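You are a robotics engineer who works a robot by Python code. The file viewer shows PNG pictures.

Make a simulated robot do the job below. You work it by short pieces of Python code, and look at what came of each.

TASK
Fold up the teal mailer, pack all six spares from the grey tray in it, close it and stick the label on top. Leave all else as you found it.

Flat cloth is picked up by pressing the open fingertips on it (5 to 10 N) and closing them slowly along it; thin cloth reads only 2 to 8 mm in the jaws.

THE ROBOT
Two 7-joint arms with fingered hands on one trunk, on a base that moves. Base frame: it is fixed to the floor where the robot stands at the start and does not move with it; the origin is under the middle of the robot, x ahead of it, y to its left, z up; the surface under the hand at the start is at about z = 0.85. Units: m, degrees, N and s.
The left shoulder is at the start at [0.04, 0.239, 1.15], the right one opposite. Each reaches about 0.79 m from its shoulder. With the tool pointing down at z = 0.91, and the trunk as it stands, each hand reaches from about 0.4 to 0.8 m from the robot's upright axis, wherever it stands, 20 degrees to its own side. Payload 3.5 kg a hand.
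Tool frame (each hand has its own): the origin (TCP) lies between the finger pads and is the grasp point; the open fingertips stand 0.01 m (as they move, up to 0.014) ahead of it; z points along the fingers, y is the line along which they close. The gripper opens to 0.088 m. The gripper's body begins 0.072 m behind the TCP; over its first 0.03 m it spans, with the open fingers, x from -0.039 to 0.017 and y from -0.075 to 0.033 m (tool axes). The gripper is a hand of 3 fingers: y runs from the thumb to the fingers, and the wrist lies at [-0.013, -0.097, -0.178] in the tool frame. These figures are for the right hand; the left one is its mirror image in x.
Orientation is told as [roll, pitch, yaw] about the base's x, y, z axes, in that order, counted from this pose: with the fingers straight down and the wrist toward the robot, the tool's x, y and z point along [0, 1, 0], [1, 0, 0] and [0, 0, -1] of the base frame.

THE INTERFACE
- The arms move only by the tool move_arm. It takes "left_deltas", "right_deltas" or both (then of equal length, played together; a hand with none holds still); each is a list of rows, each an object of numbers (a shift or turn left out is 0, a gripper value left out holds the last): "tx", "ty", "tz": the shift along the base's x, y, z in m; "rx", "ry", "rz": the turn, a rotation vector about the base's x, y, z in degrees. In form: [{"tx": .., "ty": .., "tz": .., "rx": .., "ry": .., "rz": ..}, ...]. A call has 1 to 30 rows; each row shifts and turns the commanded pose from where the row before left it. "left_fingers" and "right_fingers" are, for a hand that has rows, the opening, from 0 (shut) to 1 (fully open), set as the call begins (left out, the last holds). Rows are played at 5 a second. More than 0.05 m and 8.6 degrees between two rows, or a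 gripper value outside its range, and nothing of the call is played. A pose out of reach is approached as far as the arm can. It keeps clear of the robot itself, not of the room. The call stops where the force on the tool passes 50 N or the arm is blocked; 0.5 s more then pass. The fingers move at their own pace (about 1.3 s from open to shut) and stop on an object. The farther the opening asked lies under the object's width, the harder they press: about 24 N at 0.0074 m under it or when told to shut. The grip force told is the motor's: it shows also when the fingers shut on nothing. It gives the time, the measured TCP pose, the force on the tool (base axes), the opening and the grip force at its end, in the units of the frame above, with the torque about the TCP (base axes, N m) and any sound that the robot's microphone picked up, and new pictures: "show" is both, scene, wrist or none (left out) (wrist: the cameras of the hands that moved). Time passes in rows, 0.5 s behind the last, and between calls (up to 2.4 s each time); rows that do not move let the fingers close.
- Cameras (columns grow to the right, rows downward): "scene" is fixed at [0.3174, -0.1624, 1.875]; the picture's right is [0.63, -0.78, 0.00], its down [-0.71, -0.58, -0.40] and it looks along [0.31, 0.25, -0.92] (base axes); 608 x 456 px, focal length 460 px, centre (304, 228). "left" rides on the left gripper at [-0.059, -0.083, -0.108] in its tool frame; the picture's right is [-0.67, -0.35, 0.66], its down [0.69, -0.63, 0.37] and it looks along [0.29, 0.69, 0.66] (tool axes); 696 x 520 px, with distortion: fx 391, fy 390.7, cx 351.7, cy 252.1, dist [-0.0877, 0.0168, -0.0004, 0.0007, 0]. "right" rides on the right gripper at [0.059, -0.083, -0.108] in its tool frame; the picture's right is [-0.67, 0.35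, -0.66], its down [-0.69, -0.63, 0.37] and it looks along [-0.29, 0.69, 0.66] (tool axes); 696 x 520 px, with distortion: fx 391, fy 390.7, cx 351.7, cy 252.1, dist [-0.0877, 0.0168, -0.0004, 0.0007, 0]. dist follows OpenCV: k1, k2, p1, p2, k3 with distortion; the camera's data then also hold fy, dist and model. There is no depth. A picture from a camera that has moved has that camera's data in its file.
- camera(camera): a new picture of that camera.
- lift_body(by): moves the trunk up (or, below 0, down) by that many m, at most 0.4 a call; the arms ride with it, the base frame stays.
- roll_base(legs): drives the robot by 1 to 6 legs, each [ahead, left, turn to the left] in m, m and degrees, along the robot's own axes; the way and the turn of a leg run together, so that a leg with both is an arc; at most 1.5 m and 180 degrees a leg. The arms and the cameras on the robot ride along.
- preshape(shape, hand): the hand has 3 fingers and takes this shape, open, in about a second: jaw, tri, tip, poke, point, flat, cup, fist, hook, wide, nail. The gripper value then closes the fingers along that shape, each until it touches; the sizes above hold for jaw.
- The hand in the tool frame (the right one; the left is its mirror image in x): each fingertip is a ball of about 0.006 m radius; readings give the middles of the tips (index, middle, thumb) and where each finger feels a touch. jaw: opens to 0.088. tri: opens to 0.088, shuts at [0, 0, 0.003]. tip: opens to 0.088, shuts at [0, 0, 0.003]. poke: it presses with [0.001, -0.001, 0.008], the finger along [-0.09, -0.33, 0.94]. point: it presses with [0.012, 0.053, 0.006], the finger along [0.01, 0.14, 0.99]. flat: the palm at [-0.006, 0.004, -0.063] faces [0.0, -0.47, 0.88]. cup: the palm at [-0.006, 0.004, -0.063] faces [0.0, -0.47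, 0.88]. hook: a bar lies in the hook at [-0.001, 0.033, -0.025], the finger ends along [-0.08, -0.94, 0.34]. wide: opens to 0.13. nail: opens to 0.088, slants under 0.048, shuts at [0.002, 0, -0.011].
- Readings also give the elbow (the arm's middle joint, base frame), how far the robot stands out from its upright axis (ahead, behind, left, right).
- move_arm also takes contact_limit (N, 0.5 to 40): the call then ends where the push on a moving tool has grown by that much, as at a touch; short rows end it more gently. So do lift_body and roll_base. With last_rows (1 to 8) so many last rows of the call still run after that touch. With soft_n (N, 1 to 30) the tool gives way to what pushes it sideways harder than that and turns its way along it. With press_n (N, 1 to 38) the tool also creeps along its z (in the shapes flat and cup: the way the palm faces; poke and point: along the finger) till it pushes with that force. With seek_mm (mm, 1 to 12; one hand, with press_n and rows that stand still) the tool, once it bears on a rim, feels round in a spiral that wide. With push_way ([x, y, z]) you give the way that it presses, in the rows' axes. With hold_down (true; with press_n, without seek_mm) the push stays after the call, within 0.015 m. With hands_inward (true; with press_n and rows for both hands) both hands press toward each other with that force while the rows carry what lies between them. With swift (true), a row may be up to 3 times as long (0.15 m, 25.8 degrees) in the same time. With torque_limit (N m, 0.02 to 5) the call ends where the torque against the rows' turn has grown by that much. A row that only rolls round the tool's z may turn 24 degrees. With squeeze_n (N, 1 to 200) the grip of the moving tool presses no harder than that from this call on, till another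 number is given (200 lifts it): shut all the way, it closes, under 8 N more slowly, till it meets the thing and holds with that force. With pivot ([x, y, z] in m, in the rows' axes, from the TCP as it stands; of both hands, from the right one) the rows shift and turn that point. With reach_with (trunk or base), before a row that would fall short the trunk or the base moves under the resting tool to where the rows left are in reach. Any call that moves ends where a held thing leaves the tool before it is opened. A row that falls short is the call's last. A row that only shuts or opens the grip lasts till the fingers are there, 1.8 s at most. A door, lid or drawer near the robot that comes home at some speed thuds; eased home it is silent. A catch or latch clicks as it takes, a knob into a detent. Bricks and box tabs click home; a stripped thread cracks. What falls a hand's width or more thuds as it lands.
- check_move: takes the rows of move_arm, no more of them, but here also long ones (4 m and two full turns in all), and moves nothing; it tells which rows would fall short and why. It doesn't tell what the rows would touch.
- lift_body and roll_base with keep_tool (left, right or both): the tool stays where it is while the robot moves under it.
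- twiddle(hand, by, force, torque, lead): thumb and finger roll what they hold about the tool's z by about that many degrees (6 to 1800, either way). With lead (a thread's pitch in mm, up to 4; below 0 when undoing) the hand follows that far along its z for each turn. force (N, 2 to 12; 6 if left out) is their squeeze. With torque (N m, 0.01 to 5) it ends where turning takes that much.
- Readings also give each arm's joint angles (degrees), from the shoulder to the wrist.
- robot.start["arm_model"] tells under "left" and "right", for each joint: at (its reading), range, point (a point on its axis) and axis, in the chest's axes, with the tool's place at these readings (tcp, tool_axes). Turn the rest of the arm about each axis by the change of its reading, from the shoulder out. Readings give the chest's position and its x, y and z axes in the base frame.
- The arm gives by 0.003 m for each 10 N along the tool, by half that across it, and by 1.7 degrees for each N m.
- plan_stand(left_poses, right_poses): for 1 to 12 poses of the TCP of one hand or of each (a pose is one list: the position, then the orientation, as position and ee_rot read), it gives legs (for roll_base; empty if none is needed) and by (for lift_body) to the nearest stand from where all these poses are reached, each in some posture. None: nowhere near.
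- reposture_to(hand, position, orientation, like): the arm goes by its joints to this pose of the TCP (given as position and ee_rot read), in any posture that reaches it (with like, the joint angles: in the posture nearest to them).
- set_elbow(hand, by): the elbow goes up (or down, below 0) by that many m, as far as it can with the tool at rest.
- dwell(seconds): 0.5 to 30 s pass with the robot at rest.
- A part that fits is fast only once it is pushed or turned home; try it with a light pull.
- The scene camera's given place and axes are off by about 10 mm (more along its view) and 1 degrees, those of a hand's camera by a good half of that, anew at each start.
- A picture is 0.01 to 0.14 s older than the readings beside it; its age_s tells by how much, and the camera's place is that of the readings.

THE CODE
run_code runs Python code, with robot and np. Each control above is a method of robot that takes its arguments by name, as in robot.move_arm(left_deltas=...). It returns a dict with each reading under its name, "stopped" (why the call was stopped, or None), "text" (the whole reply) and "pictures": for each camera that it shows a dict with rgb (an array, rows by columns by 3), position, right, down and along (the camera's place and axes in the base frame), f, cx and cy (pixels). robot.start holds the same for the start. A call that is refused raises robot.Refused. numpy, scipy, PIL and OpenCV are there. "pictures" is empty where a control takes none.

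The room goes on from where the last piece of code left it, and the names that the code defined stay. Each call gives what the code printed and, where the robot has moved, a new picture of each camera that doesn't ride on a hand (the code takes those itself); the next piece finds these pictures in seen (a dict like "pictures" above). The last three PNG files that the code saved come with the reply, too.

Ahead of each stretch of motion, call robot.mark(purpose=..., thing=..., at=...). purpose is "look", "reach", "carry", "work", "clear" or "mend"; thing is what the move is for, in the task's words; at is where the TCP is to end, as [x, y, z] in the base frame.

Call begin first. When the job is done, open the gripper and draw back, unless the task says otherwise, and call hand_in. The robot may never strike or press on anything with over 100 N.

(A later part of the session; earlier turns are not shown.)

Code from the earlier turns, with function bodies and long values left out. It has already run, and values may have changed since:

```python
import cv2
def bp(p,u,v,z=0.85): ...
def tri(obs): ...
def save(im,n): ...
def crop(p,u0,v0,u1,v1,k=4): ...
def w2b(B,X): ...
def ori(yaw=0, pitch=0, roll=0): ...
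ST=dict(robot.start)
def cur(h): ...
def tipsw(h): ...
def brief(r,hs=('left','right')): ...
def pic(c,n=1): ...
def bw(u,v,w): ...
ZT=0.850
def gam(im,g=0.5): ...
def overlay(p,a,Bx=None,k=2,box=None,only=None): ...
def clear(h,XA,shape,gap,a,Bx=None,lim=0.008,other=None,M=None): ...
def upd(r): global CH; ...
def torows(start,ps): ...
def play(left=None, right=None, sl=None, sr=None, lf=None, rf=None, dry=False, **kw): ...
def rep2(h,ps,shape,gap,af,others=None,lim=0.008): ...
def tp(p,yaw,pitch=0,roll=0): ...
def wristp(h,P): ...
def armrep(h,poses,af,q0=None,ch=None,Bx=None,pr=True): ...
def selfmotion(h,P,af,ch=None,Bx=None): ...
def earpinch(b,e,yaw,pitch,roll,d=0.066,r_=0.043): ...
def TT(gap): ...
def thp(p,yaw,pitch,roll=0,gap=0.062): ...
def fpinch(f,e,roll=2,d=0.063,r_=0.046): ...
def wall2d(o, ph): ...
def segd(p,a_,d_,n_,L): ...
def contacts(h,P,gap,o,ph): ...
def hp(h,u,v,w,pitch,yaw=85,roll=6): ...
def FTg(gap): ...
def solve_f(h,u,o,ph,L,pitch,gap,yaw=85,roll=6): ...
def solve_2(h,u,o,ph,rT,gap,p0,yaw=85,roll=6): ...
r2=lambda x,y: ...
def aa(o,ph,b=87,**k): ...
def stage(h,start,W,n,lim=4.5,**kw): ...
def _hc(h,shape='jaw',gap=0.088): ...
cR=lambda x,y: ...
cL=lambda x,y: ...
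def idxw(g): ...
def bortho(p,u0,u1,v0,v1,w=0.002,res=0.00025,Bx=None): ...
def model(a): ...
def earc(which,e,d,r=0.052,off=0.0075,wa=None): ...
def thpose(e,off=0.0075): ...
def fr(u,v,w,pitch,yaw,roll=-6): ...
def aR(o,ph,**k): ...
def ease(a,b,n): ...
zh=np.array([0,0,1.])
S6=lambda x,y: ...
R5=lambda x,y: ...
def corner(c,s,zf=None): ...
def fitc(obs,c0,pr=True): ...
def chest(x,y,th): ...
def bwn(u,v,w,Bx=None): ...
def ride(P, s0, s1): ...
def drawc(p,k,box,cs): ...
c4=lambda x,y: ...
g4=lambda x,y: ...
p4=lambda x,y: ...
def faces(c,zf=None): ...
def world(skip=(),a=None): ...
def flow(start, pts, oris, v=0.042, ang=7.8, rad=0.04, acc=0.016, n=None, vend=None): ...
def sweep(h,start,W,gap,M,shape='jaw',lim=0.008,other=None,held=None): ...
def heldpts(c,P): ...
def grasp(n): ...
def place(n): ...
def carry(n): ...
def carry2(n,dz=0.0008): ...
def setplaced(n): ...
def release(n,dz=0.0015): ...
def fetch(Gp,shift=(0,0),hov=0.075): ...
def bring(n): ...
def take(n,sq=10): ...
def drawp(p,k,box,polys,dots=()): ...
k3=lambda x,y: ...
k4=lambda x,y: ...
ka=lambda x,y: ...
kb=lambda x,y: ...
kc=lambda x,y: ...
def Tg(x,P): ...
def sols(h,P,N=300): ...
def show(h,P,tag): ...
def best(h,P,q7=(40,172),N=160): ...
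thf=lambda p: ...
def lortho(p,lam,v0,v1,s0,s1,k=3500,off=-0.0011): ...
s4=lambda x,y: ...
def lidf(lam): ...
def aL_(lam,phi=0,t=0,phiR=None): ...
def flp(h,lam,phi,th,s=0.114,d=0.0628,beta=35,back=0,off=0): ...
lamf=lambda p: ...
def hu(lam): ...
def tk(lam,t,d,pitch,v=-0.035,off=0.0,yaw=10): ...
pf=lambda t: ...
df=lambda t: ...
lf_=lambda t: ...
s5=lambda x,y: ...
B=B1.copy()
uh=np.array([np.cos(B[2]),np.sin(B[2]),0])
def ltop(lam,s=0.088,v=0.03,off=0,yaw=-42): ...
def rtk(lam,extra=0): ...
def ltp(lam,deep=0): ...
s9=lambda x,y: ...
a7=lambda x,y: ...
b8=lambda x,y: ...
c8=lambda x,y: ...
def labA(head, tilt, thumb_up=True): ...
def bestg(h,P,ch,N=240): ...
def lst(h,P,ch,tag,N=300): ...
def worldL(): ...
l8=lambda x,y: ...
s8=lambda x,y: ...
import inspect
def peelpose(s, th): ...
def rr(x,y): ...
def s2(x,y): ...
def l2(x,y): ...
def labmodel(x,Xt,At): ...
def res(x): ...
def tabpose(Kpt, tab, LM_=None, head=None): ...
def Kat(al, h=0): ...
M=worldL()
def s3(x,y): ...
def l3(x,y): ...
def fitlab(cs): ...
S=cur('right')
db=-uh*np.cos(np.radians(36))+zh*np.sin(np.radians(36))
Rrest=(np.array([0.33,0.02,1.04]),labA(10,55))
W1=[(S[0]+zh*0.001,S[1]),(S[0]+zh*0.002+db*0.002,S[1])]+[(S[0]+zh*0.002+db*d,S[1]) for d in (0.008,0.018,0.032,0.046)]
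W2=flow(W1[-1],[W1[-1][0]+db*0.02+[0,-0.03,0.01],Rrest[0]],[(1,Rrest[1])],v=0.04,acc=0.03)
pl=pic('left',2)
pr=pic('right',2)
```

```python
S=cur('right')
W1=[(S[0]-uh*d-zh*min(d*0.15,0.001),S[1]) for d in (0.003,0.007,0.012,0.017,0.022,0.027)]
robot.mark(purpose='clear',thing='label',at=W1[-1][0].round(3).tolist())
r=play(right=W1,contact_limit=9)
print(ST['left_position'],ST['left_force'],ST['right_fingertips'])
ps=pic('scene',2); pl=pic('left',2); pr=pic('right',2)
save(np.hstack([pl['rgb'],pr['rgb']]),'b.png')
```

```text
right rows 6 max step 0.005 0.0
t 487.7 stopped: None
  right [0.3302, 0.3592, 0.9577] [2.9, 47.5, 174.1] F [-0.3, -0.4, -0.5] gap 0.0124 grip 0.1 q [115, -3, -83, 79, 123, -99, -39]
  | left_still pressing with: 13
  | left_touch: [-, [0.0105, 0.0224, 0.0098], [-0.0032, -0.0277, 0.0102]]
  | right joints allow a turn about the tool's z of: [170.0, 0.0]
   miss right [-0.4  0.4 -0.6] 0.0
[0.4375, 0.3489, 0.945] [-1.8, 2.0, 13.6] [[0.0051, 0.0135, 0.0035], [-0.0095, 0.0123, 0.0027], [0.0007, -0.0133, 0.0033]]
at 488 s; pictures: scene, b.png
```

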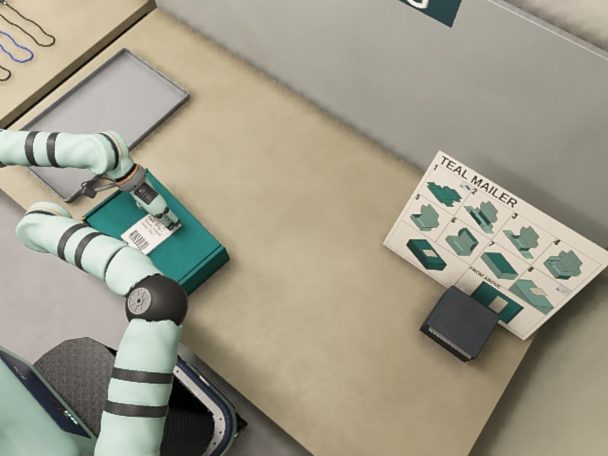

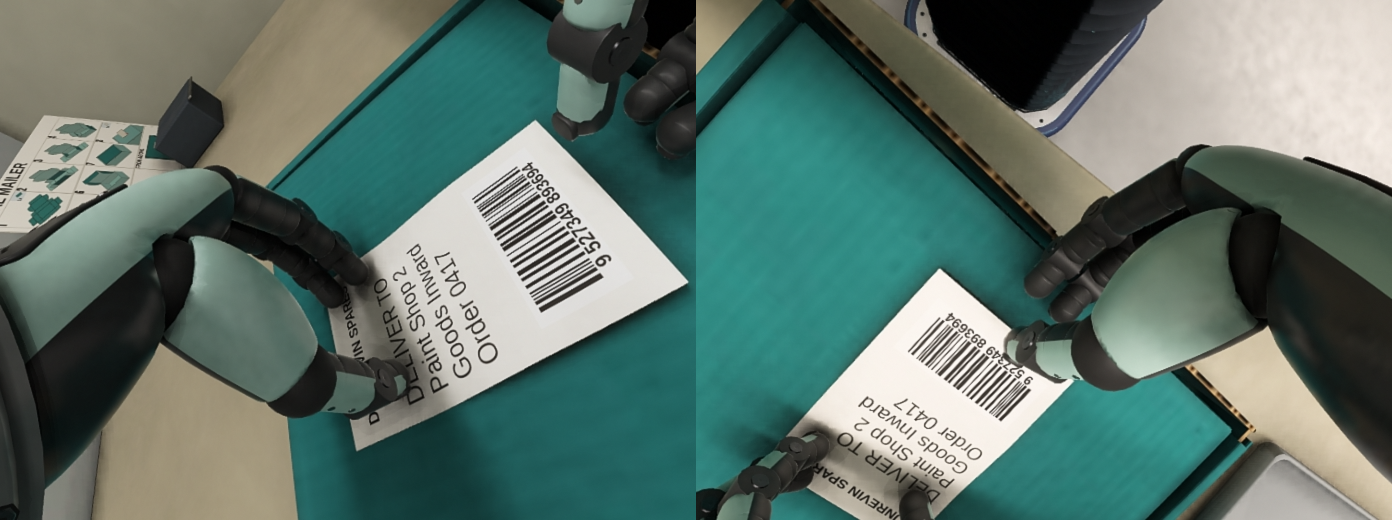

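```python
S=cur('right'); SL=cur('left')
Rmid=(np.array([0.335,0.12,1.03]),labA(5,50))
W2=flow(S,[S[0]+[-0.018,-0.005,0.045],Rmid[0]],[(1,Rmid[1])],v=0.04,acc=0.025,rad=0.035)
def hop(SL,u1,w1=0.101,n=6,h=0.013):
    b=w2b(B,SL[0]); out=[]
    T=bw(u1,0,w1)
    for f,g,k in [(0,0.6,0),(0.12,1,0),(0.42,1,0),(0.78,0.95,0),(0.97,0.5,0.5),(1,0,1)]:
        X=SL[0]+(T-SL[0])*f; X[2]=SL[0][2]+h*g+(T[2]-SL[0][2])*k; out.append((X,SL[1]))
    return out
Wl=hop(SL,0.002)
n=len(W2); Wl2=[SL]*(n-6)+Wl if n>6 else Wl
print(n)
SLc=(SL[0]-zh*0.004,SL[1])
Wl2=[SLc]*max(0,n-6)+Wl
play(left=Wl2,right=W2,sl=SLc,dry=True)
for PR,PLl in zip(W2,Wl2): print((w2b(B,PR[0])-[0,0,ZT]).round(3),(w2b(B,PLl[0])-[0,0,ZT]).round(3),clear('right',PR,'wide',0.013,None,lim=0.006,other=('left',PLl,'jaw',0.036),M=M))
```

```text
9
left rows 9 max step 0.012 0.0
right rows 9 max step 0.037 2.0
every row is in reach
left fingertips at the last pose, as now bent (base frame): [[0.403, 0.328, 0.946], [0.417, 0.33, 0.946], [0.405, 0.378, 0.947]]
right fingertips at the last pose, as now bent (base frame): [[0.327, 0.115, 1.02], [0.326, 0.129, 1.021], [0.346, 0.121, 1.037]]
[-0.078 -0.005  0.123] [ 0.035 -0.001  0.091] {}
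[-0.084 -0.026  0.149] [ 0.035 -0.001  0.091] {}
[-0.079 -0.06   0.159] [ 0.035 -0.001  0.091] {}
[-0.072 -0.096  0.163] [ 0.035 -0.001  0.103] {}
[-0.064 -0.132  0.167] [ 0.031 -0.001  0.108] {}
[-0.057 -0.168  0.172] [ 0.021 -0.     0.108] {}
[-0.049 -0.203  0.176] [ 0.009 -0.     0.107] {}
[-0.044 -0.228  0.179] [ 0.003 -0.     0.104] {}
[-0.042 -0.239  0.18 ] [0.002 0.    0.101] {}
at 488 s; pictures: scene
```

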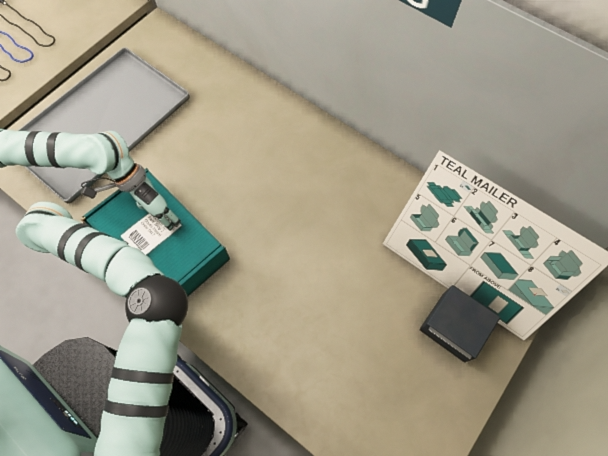

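```python
robot.mark(purpose='work',thing='label',at=bw(0.002,0,0.096).round(3).tolist())
r=play(left=Wl2,right=W2,sl=SLc)
r=upd(robot.move_arm(left_deltas=[{}]*5,press_n=13)); brief(r,['left'])
ps=pic('scene',2); pl=pic('left',2); pr=pic('right',2)
save(np.hstack([pl['rgb'],pr['rgb']]),'b.png'); save(crop(ps,60,150,250,340,5),'a.png')
```

```text
left rows 9 max step 0.012 0.0
right rows 9 max step 0.037 2.0
t 490.5 stopped: None
  left [0.4048, 0.3511, 0.9502] [-0.2, 0.0, -86.4] F [-0.7, 0.6, 0.2] gap 0.0372 grip 0.1 q [66, 77, -58, 116, 128, -65, -20]
  right [0.3356, 0.121, 1.0316] [0.1, 40.3, -175.0] F [0.2, -0.1, -0.3] gap 0.0124 grip 0.0 q [106, 48, -73, 127, 135, -104, -53]
  | left joints allow a turn about the tool's z of: [70.0, -120.0]
  | right joints allow a turn about the tool's z of: [70.0, -140.0]
   miss left [ 0.2 -2.1 -0.8] 0.7
   miss right [0.6 1.  1.6] 0.3
t 492.0 stopped: None
  left [0.4063, 0.3523, 0.9441] [0.0, -0.4, -86.4] F [0.8, 0.7, 12.3] gap 0.038 grip 0.0 q [65, 76, -58, 116, 127, -64, -21]
  | left_mean force: [-0.19, 0.36, 9.27]
  | left_touch: [[-0.008, 0.0255, 0.0095], [0.0116, 0.0222, 0.0091], [-0.0028, -0.0291, 0.0087]]
  | right_mean force: [0.13, -0.24, -0.11]
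  | left joints allow a turn about the tool's z of: [70.0, -120.0]
at 492 s; pictures: scene, b.png, a.png
```

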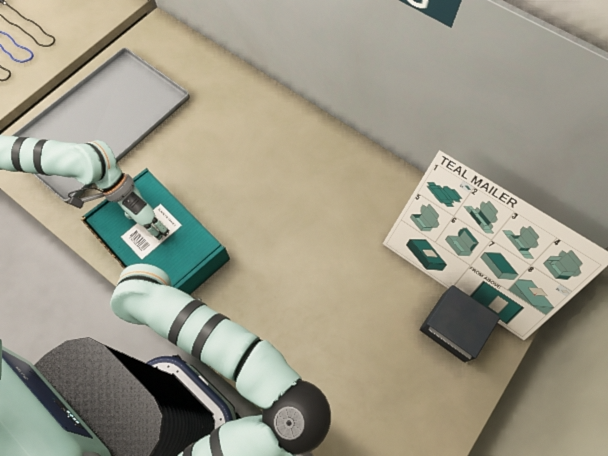

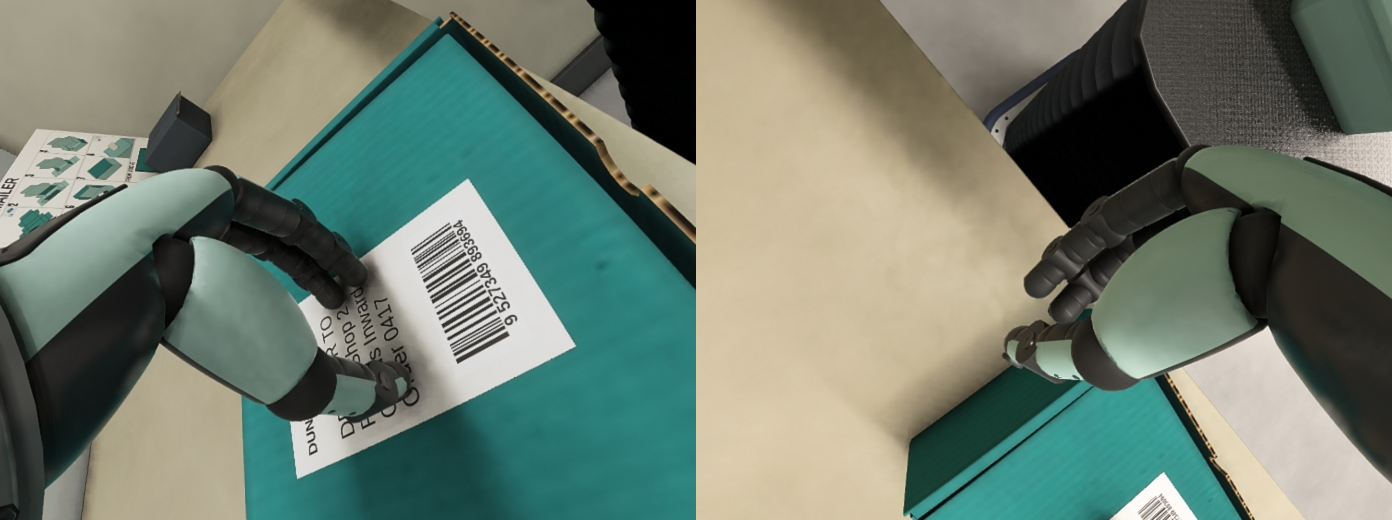

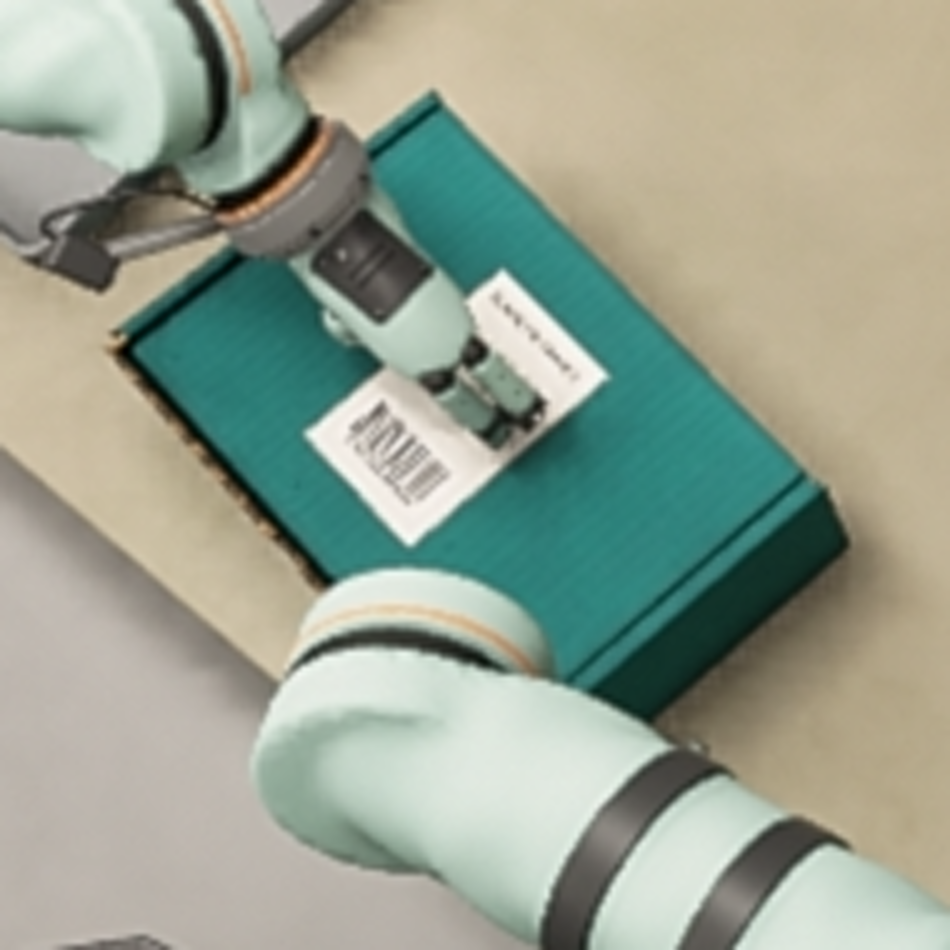

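```python
SL=cur('left'); SLc=(SL[0]-zh*0.004,SL[1])
Wl=hop(SL,-0.040,w1=0.100)
robot.mark(purpose='work',thing='label',at=bw(-0.040,0,0.096).round(3).tolist())
r=play(left=Wl,sl=SLc)
r=upd(robot.move_arm(left_deltas=[{}]*5,press_n=13)); brief(r,['left'])
ps=pic('scene',2); pl=pic('left',2); pr=pic('right',2)
save(np.hstack([pl['rgb'],pr['rgb']]),'b.png'); save(crop(ps,60,150,250,340,5),'a.png')
print((np.array([w2b(B,t) for t in tipsw('left')])-[0,0,ZT]).round(4))
```

```text
left rows 6 max step 0.016 0.0
t 493.6 stopped: None
  left [0.3616, 0.3588, 0.9477] [0.0, 0.2, -86.2] F [0.2, 0.2, 0.8] gap 0.0373 grip 0.1 q [62, 83, -56, 126, 124, -61, -18]
  | left joints allow a turn about the tool's z of: [80.0, -50.0]
   miss left [-1.3  1.  -2.3] 0.6
t 495.1 stopped: None
  left [0.3607, 0.3562, 0.9425] [0.0, -0.1, -86.4] F [-1.6, 1.7, 15.2] gap 0.0346 grip 0.1 q [62, 82, -57, 126, 123, -60, -18]
  | left_mean force: [-0.5, 0.49, 9.64]
  | left_touch: [[-0.0086, 0.025, 0.0097], [0.0109, 0.0232, 0.0104], [-0.0032, -0.0292, 0.0098]]
  | right_mean force: [-0.04, -0.01, -0.09]
  | left joints allow a turn about the tool's z of: [90.0, -50.0]
[[-0.042  -0.0265  0.0883]
 [-0.029  -0.025   0.0892]
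 [-0.0464  0.0224  0.09  ]]
at 495 s; pictures: scene, b.png, a.png
```

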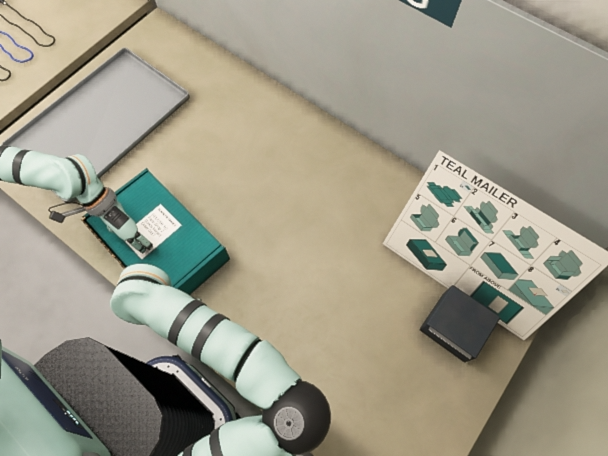

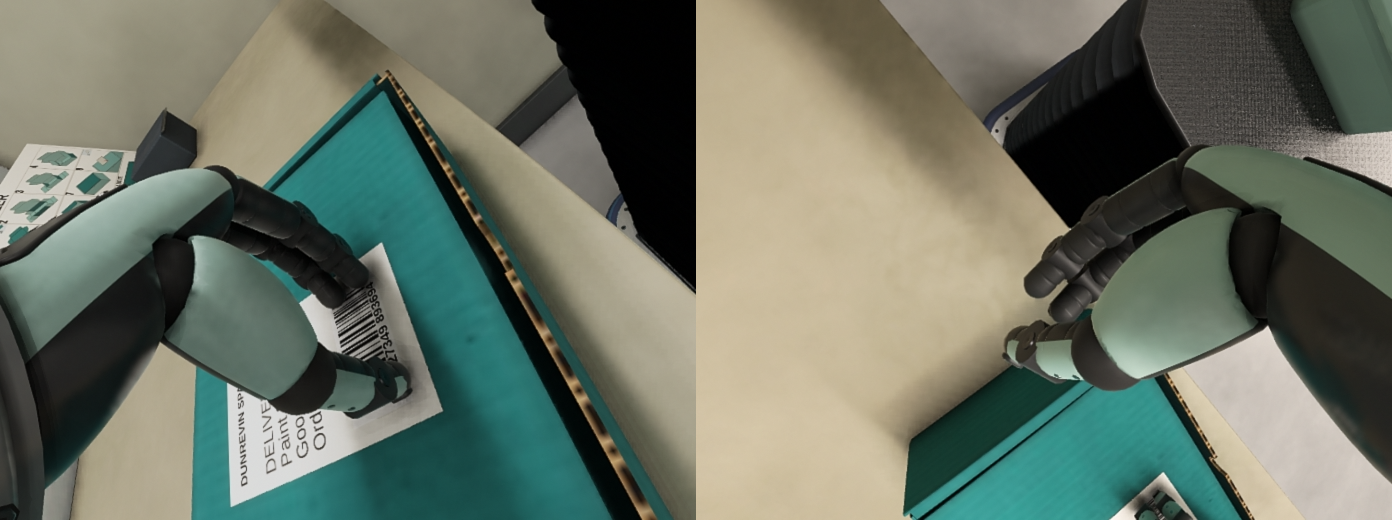

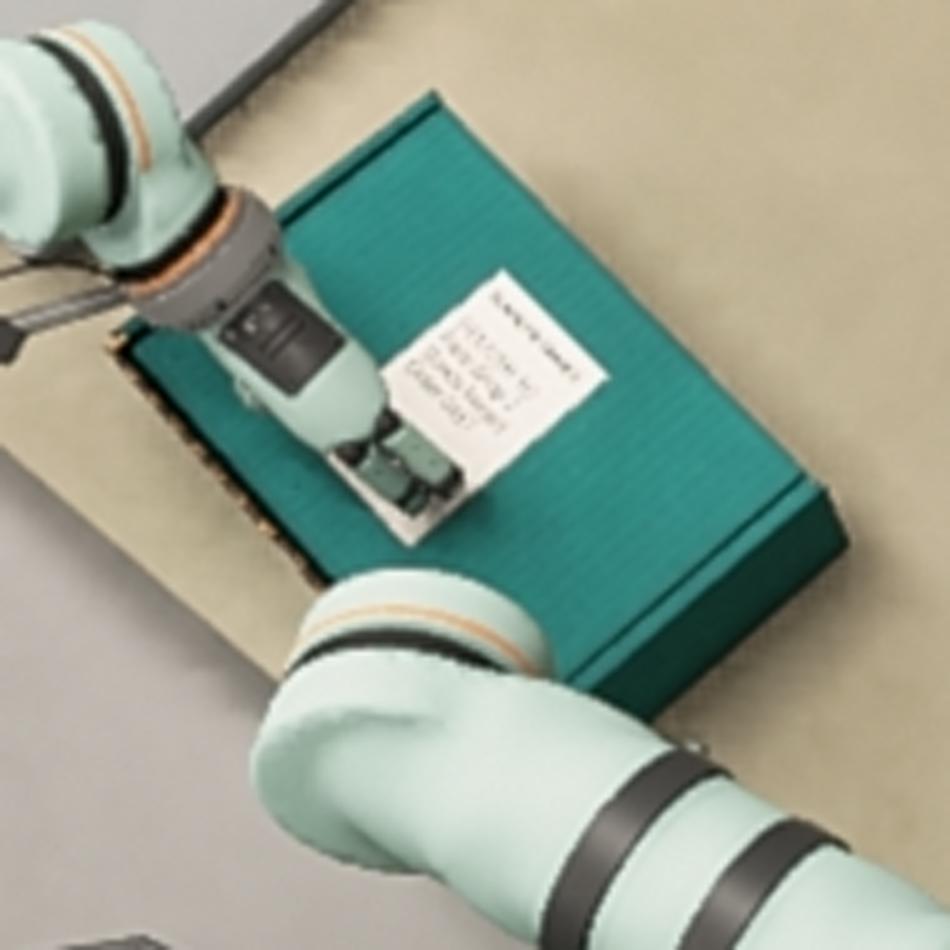

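```python
pl=pic('left',4)
im=np.ascontiguousarray(gam(crop(pl,340,50,470,200,7),0.6)); 
im2=np.ascontiguousarray(gam(crop(pl,540,370,696,520,7),0.6))
save(np.hstack([im,im2]),'a.png')
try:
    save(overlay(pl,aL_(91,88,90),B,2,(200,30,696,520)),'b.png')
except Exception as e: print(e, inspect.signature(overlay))
print(aL_(91,88,90))
for k,v in model(aL_(91,88,90)).items():
    if k in('front','lid','tuck','back'): print(k,(np.array(v)-[0,0,ZT]).round(4).tolist())
```

```text
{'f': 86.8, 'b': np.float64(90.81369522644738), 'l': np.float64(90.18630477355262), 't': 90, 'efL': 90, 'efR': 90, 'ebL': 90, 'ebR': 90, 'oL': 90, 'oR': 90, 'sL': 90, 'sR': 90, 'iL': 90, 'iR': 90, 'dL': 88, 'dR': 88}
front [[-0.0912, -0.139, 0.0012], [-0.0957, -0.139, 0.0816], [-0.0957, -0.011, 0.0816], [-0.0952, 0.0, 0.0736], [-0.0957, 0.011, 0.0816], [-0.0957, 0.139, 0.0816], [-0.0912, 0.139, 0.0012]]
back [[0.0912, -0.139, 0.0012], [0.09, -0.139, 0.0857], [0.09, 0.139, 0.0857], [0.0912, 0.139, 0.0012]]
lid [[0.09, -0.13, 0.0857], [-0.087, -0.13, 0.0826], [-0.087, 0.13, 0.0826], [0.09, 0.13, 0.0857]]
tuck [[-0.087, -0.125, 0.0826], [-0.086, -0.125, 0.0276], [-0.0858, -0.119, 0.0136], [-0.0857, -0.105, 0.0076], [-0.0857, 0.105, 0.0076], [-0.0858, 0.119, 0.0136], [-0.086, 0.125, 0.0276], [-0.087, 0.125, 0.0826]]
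at 495 s; pictures: b.png
```

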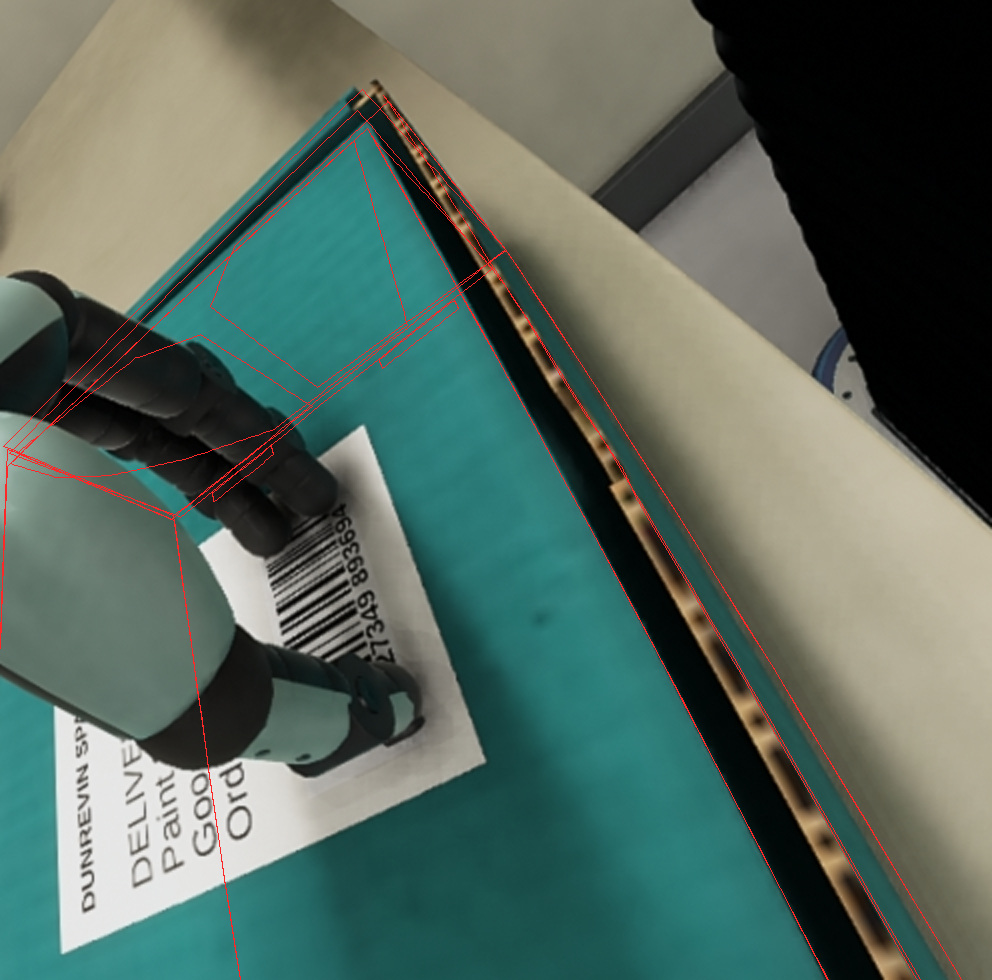

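```python
S=cur('right'); SL=cur('left'); SLc=(SL[0]-zh*0.004,SL[1])
Lend=np.array([0.375,0.50,1.07]); Rend=np.array([0.37,-0.06,1.06])
Wl=flow(SLc,[SL[0]+[0,0,0.06],Lend],[(0.3,SL[1]),(1,ori(-72))],v=0.035,acc=0.022,rad=0.04)
Wr=flow(S,[Rend],[(1,labA(5,62))],v=0.035,n=len(Wl))
play(left=Wl,right=Wr,sl=SLc,dry=True)
robot.mark(purpose='clear',thing='teal mailer',at=Lend.tolist())
r=play(left=Wl[:2],right=Wr[:2],sl=SLc) if False else play(left=Wl,right=Wr,sl=SLc,lf=1.0,rf=1.0)
ps=pic('scene',3); pl=pic('left',2); pr=pic('right',2)
save(np.hstack([pl['rgb'],pr['rgb']]),'b.png'); save(crop(ps,60,150,250,340,5),'a.png')
```

```text
left rows 8 max step 0.033 3.2
right rows 8 max step 0.032 2.1
every row is in reach
left fingertips at the last pose, as now bent (base frame): [[0.379, 0.477, 1.064], [0.392, 0.481, 1.065], [0.369, 0.525, 1.065]]
right fingertips at the last pose, as now bent (base frame): [[0.362, -0.065, 1.051], [0.361, -0.051, 1.052], [0.384, -0.058, 1.063]]
left rows 8 max step 0.033 3.2
right rows 8 max step 0.032 2.1
t 497.1 stopped: None
  left [0.3764, 0.5024, 1.0692] [0.0, 0.2, -72.1] F [0.5, -0.1, 0.2] gap 0.0858 grip 0.0 q [62, 110, -48, 115, 158, -74, -31]
  right [0.3718, -0.0586, 1.0614] [-0.3, 27.7, -175.1] F [-0.1, -0.1, 0.5] gap 0.1296 grip 0.0 q [99, 78, -71, 119, 157, -120, -83]
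  | left joints allow a turn about the tool's z of: [10.0, -120.0]
  | right joints allow a turn about the tool's z of: [120.0, -90.0]
   miss left [ 1.4  2.4 -0.8] 0.2
   miss right [1.8 1.4 1.4] 0.4
at 497 s; pictures: scene, b.png, a.png
```

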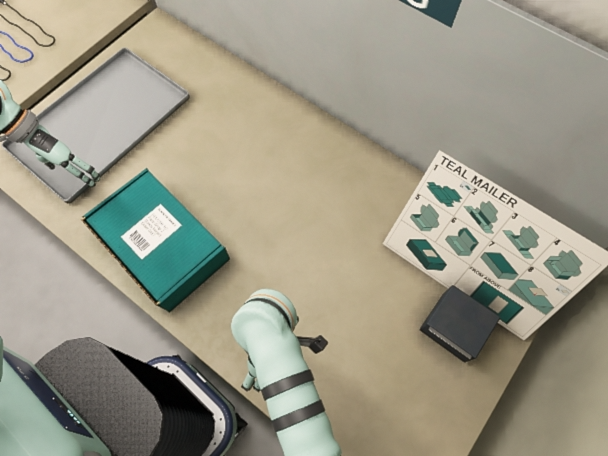

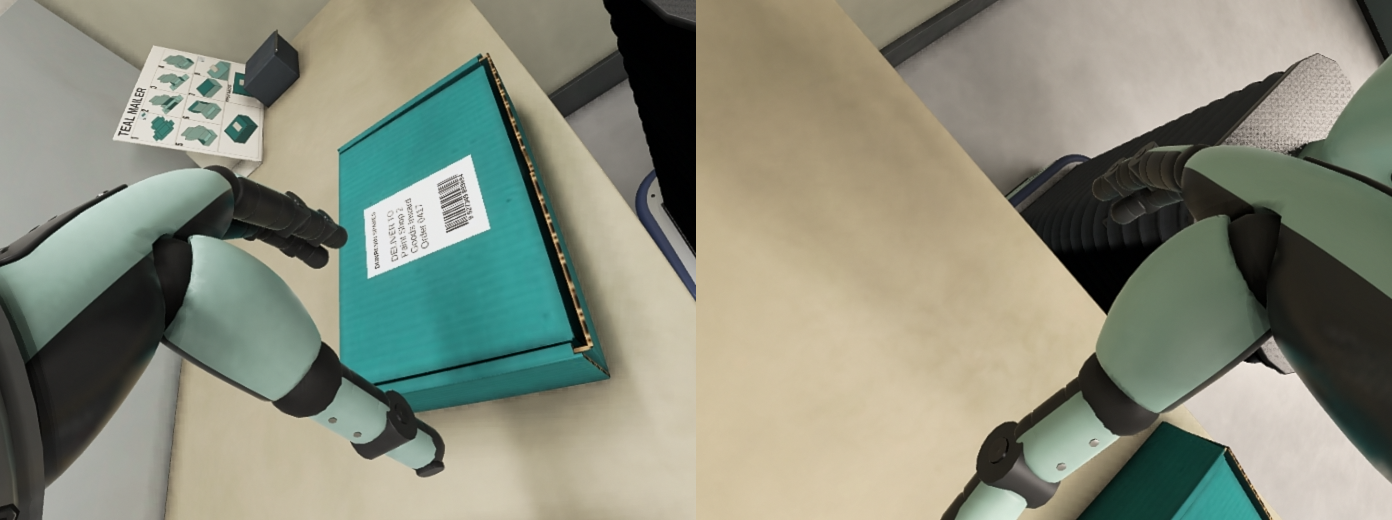

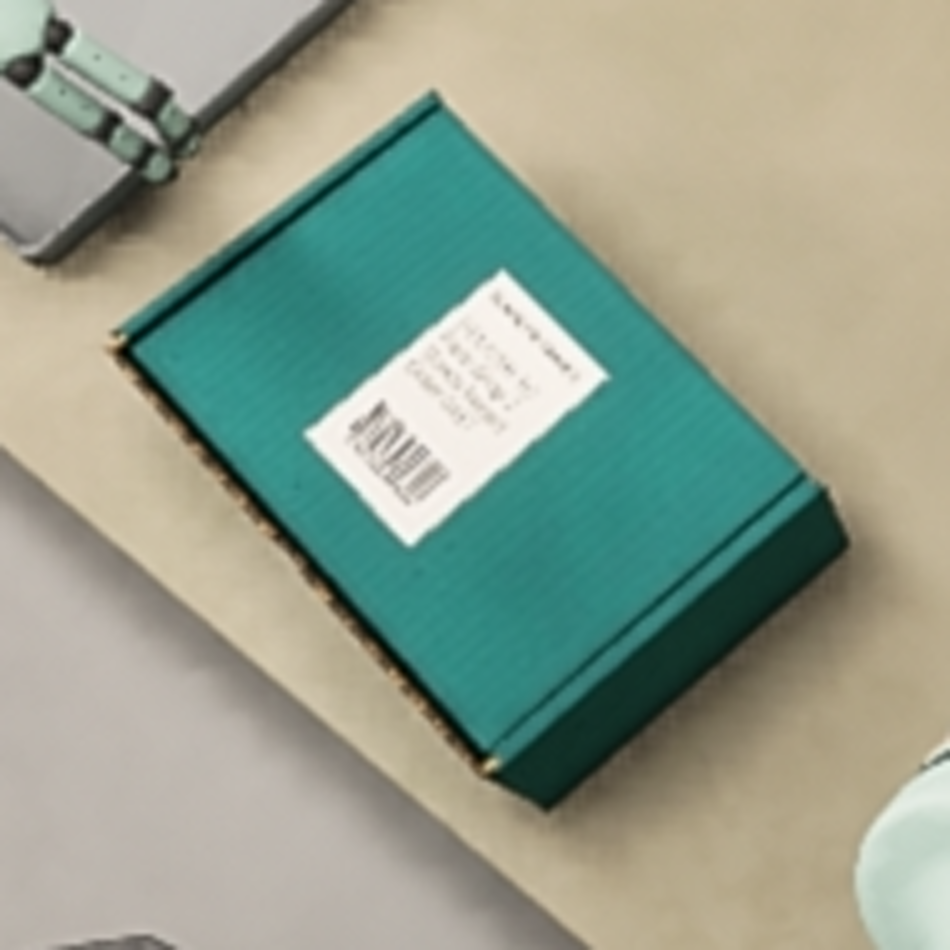

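```python
pl0=pl
r=upd(robot.dwell(seconds=3)); print([l for l in r['text'].split('\n') if 'sound' in l or 'heard' in l])
ps=pic('scene',4); pl=pic('left',4)
d=np.abs(cv2.GaussianBlur(pl['rgb'].astype(float),(0,0),1)-cv2.GaussianBlur(pl0['rgb'].astype(float),(0,0),1)).max(2)
print('change in the box area',d[50:400,345:610].max().round(1),d[50:400,345:610].mean().round(2))
p0=robot.start['pictures']['scene']['rgb']
save(cv2.resize(np.hstack([p0,ps['rgb']]),None,fx=1.3,fy=1.3,interpolation=cv2.INTER_CUBIC),'a.png')
save(crop(pl,320,40,630,420,3),'b.png')
def s5(x,y): return (60+x/5-.5,150+y/5-.5)
for k,a,b in [('FL',(368,278),s5(502,268)),('FR',(363,209),s5(610,377)),('NR',(471,154.5),s5(410,549)),('NL',(490,229),s5(303,435))]:
    X,rs=tri([(pl,*a),(ps,*b)]); print(k,(w2b(B,X)-[0,0,ZT]).round(4),np.round(rs,4))
```

```text
[]
change in the box area 51.2 6.95
FL [0.0562 0.0411 0.086 ] [0.0004 0.0004]
FR [ 0.0577 -0.0366  0.0847] [0.0003 0.0003]
NR [-0.0569 -0.0367  0.0805] [0.0007 0.0007]
NL [-0.0576  0.0404  0.083 ] [0.0013 0.0013]
at 500 s; pictures: scene, a.png, b.png
```

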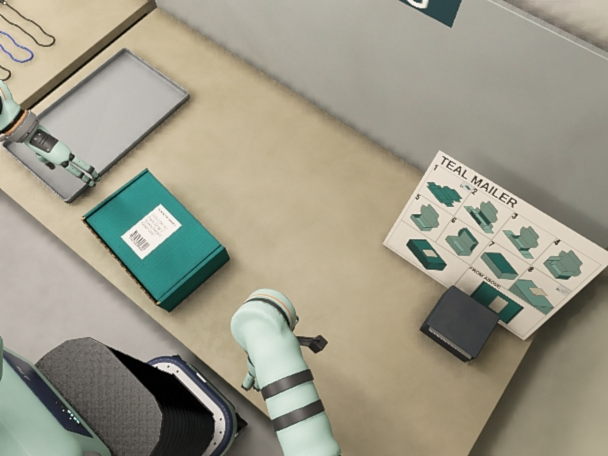

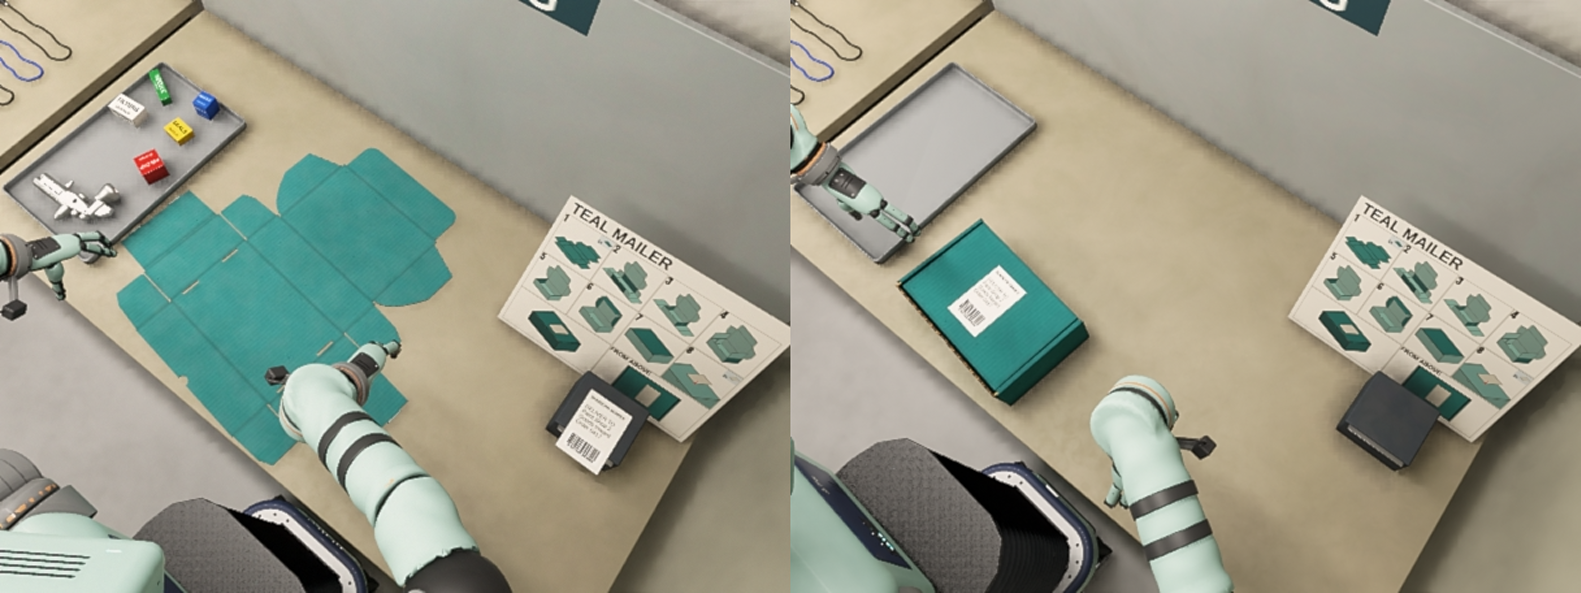

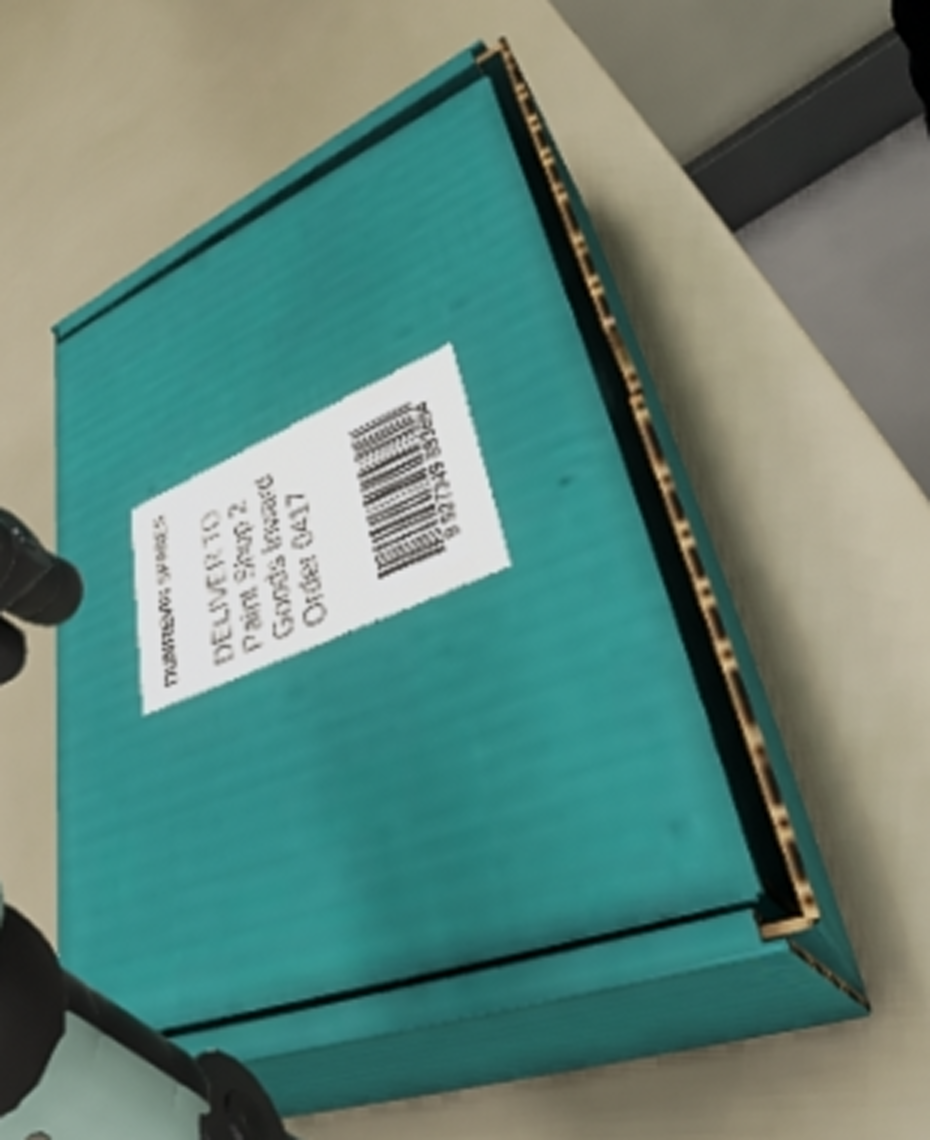

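Request:
hand_in()

```text
Handed in.
```

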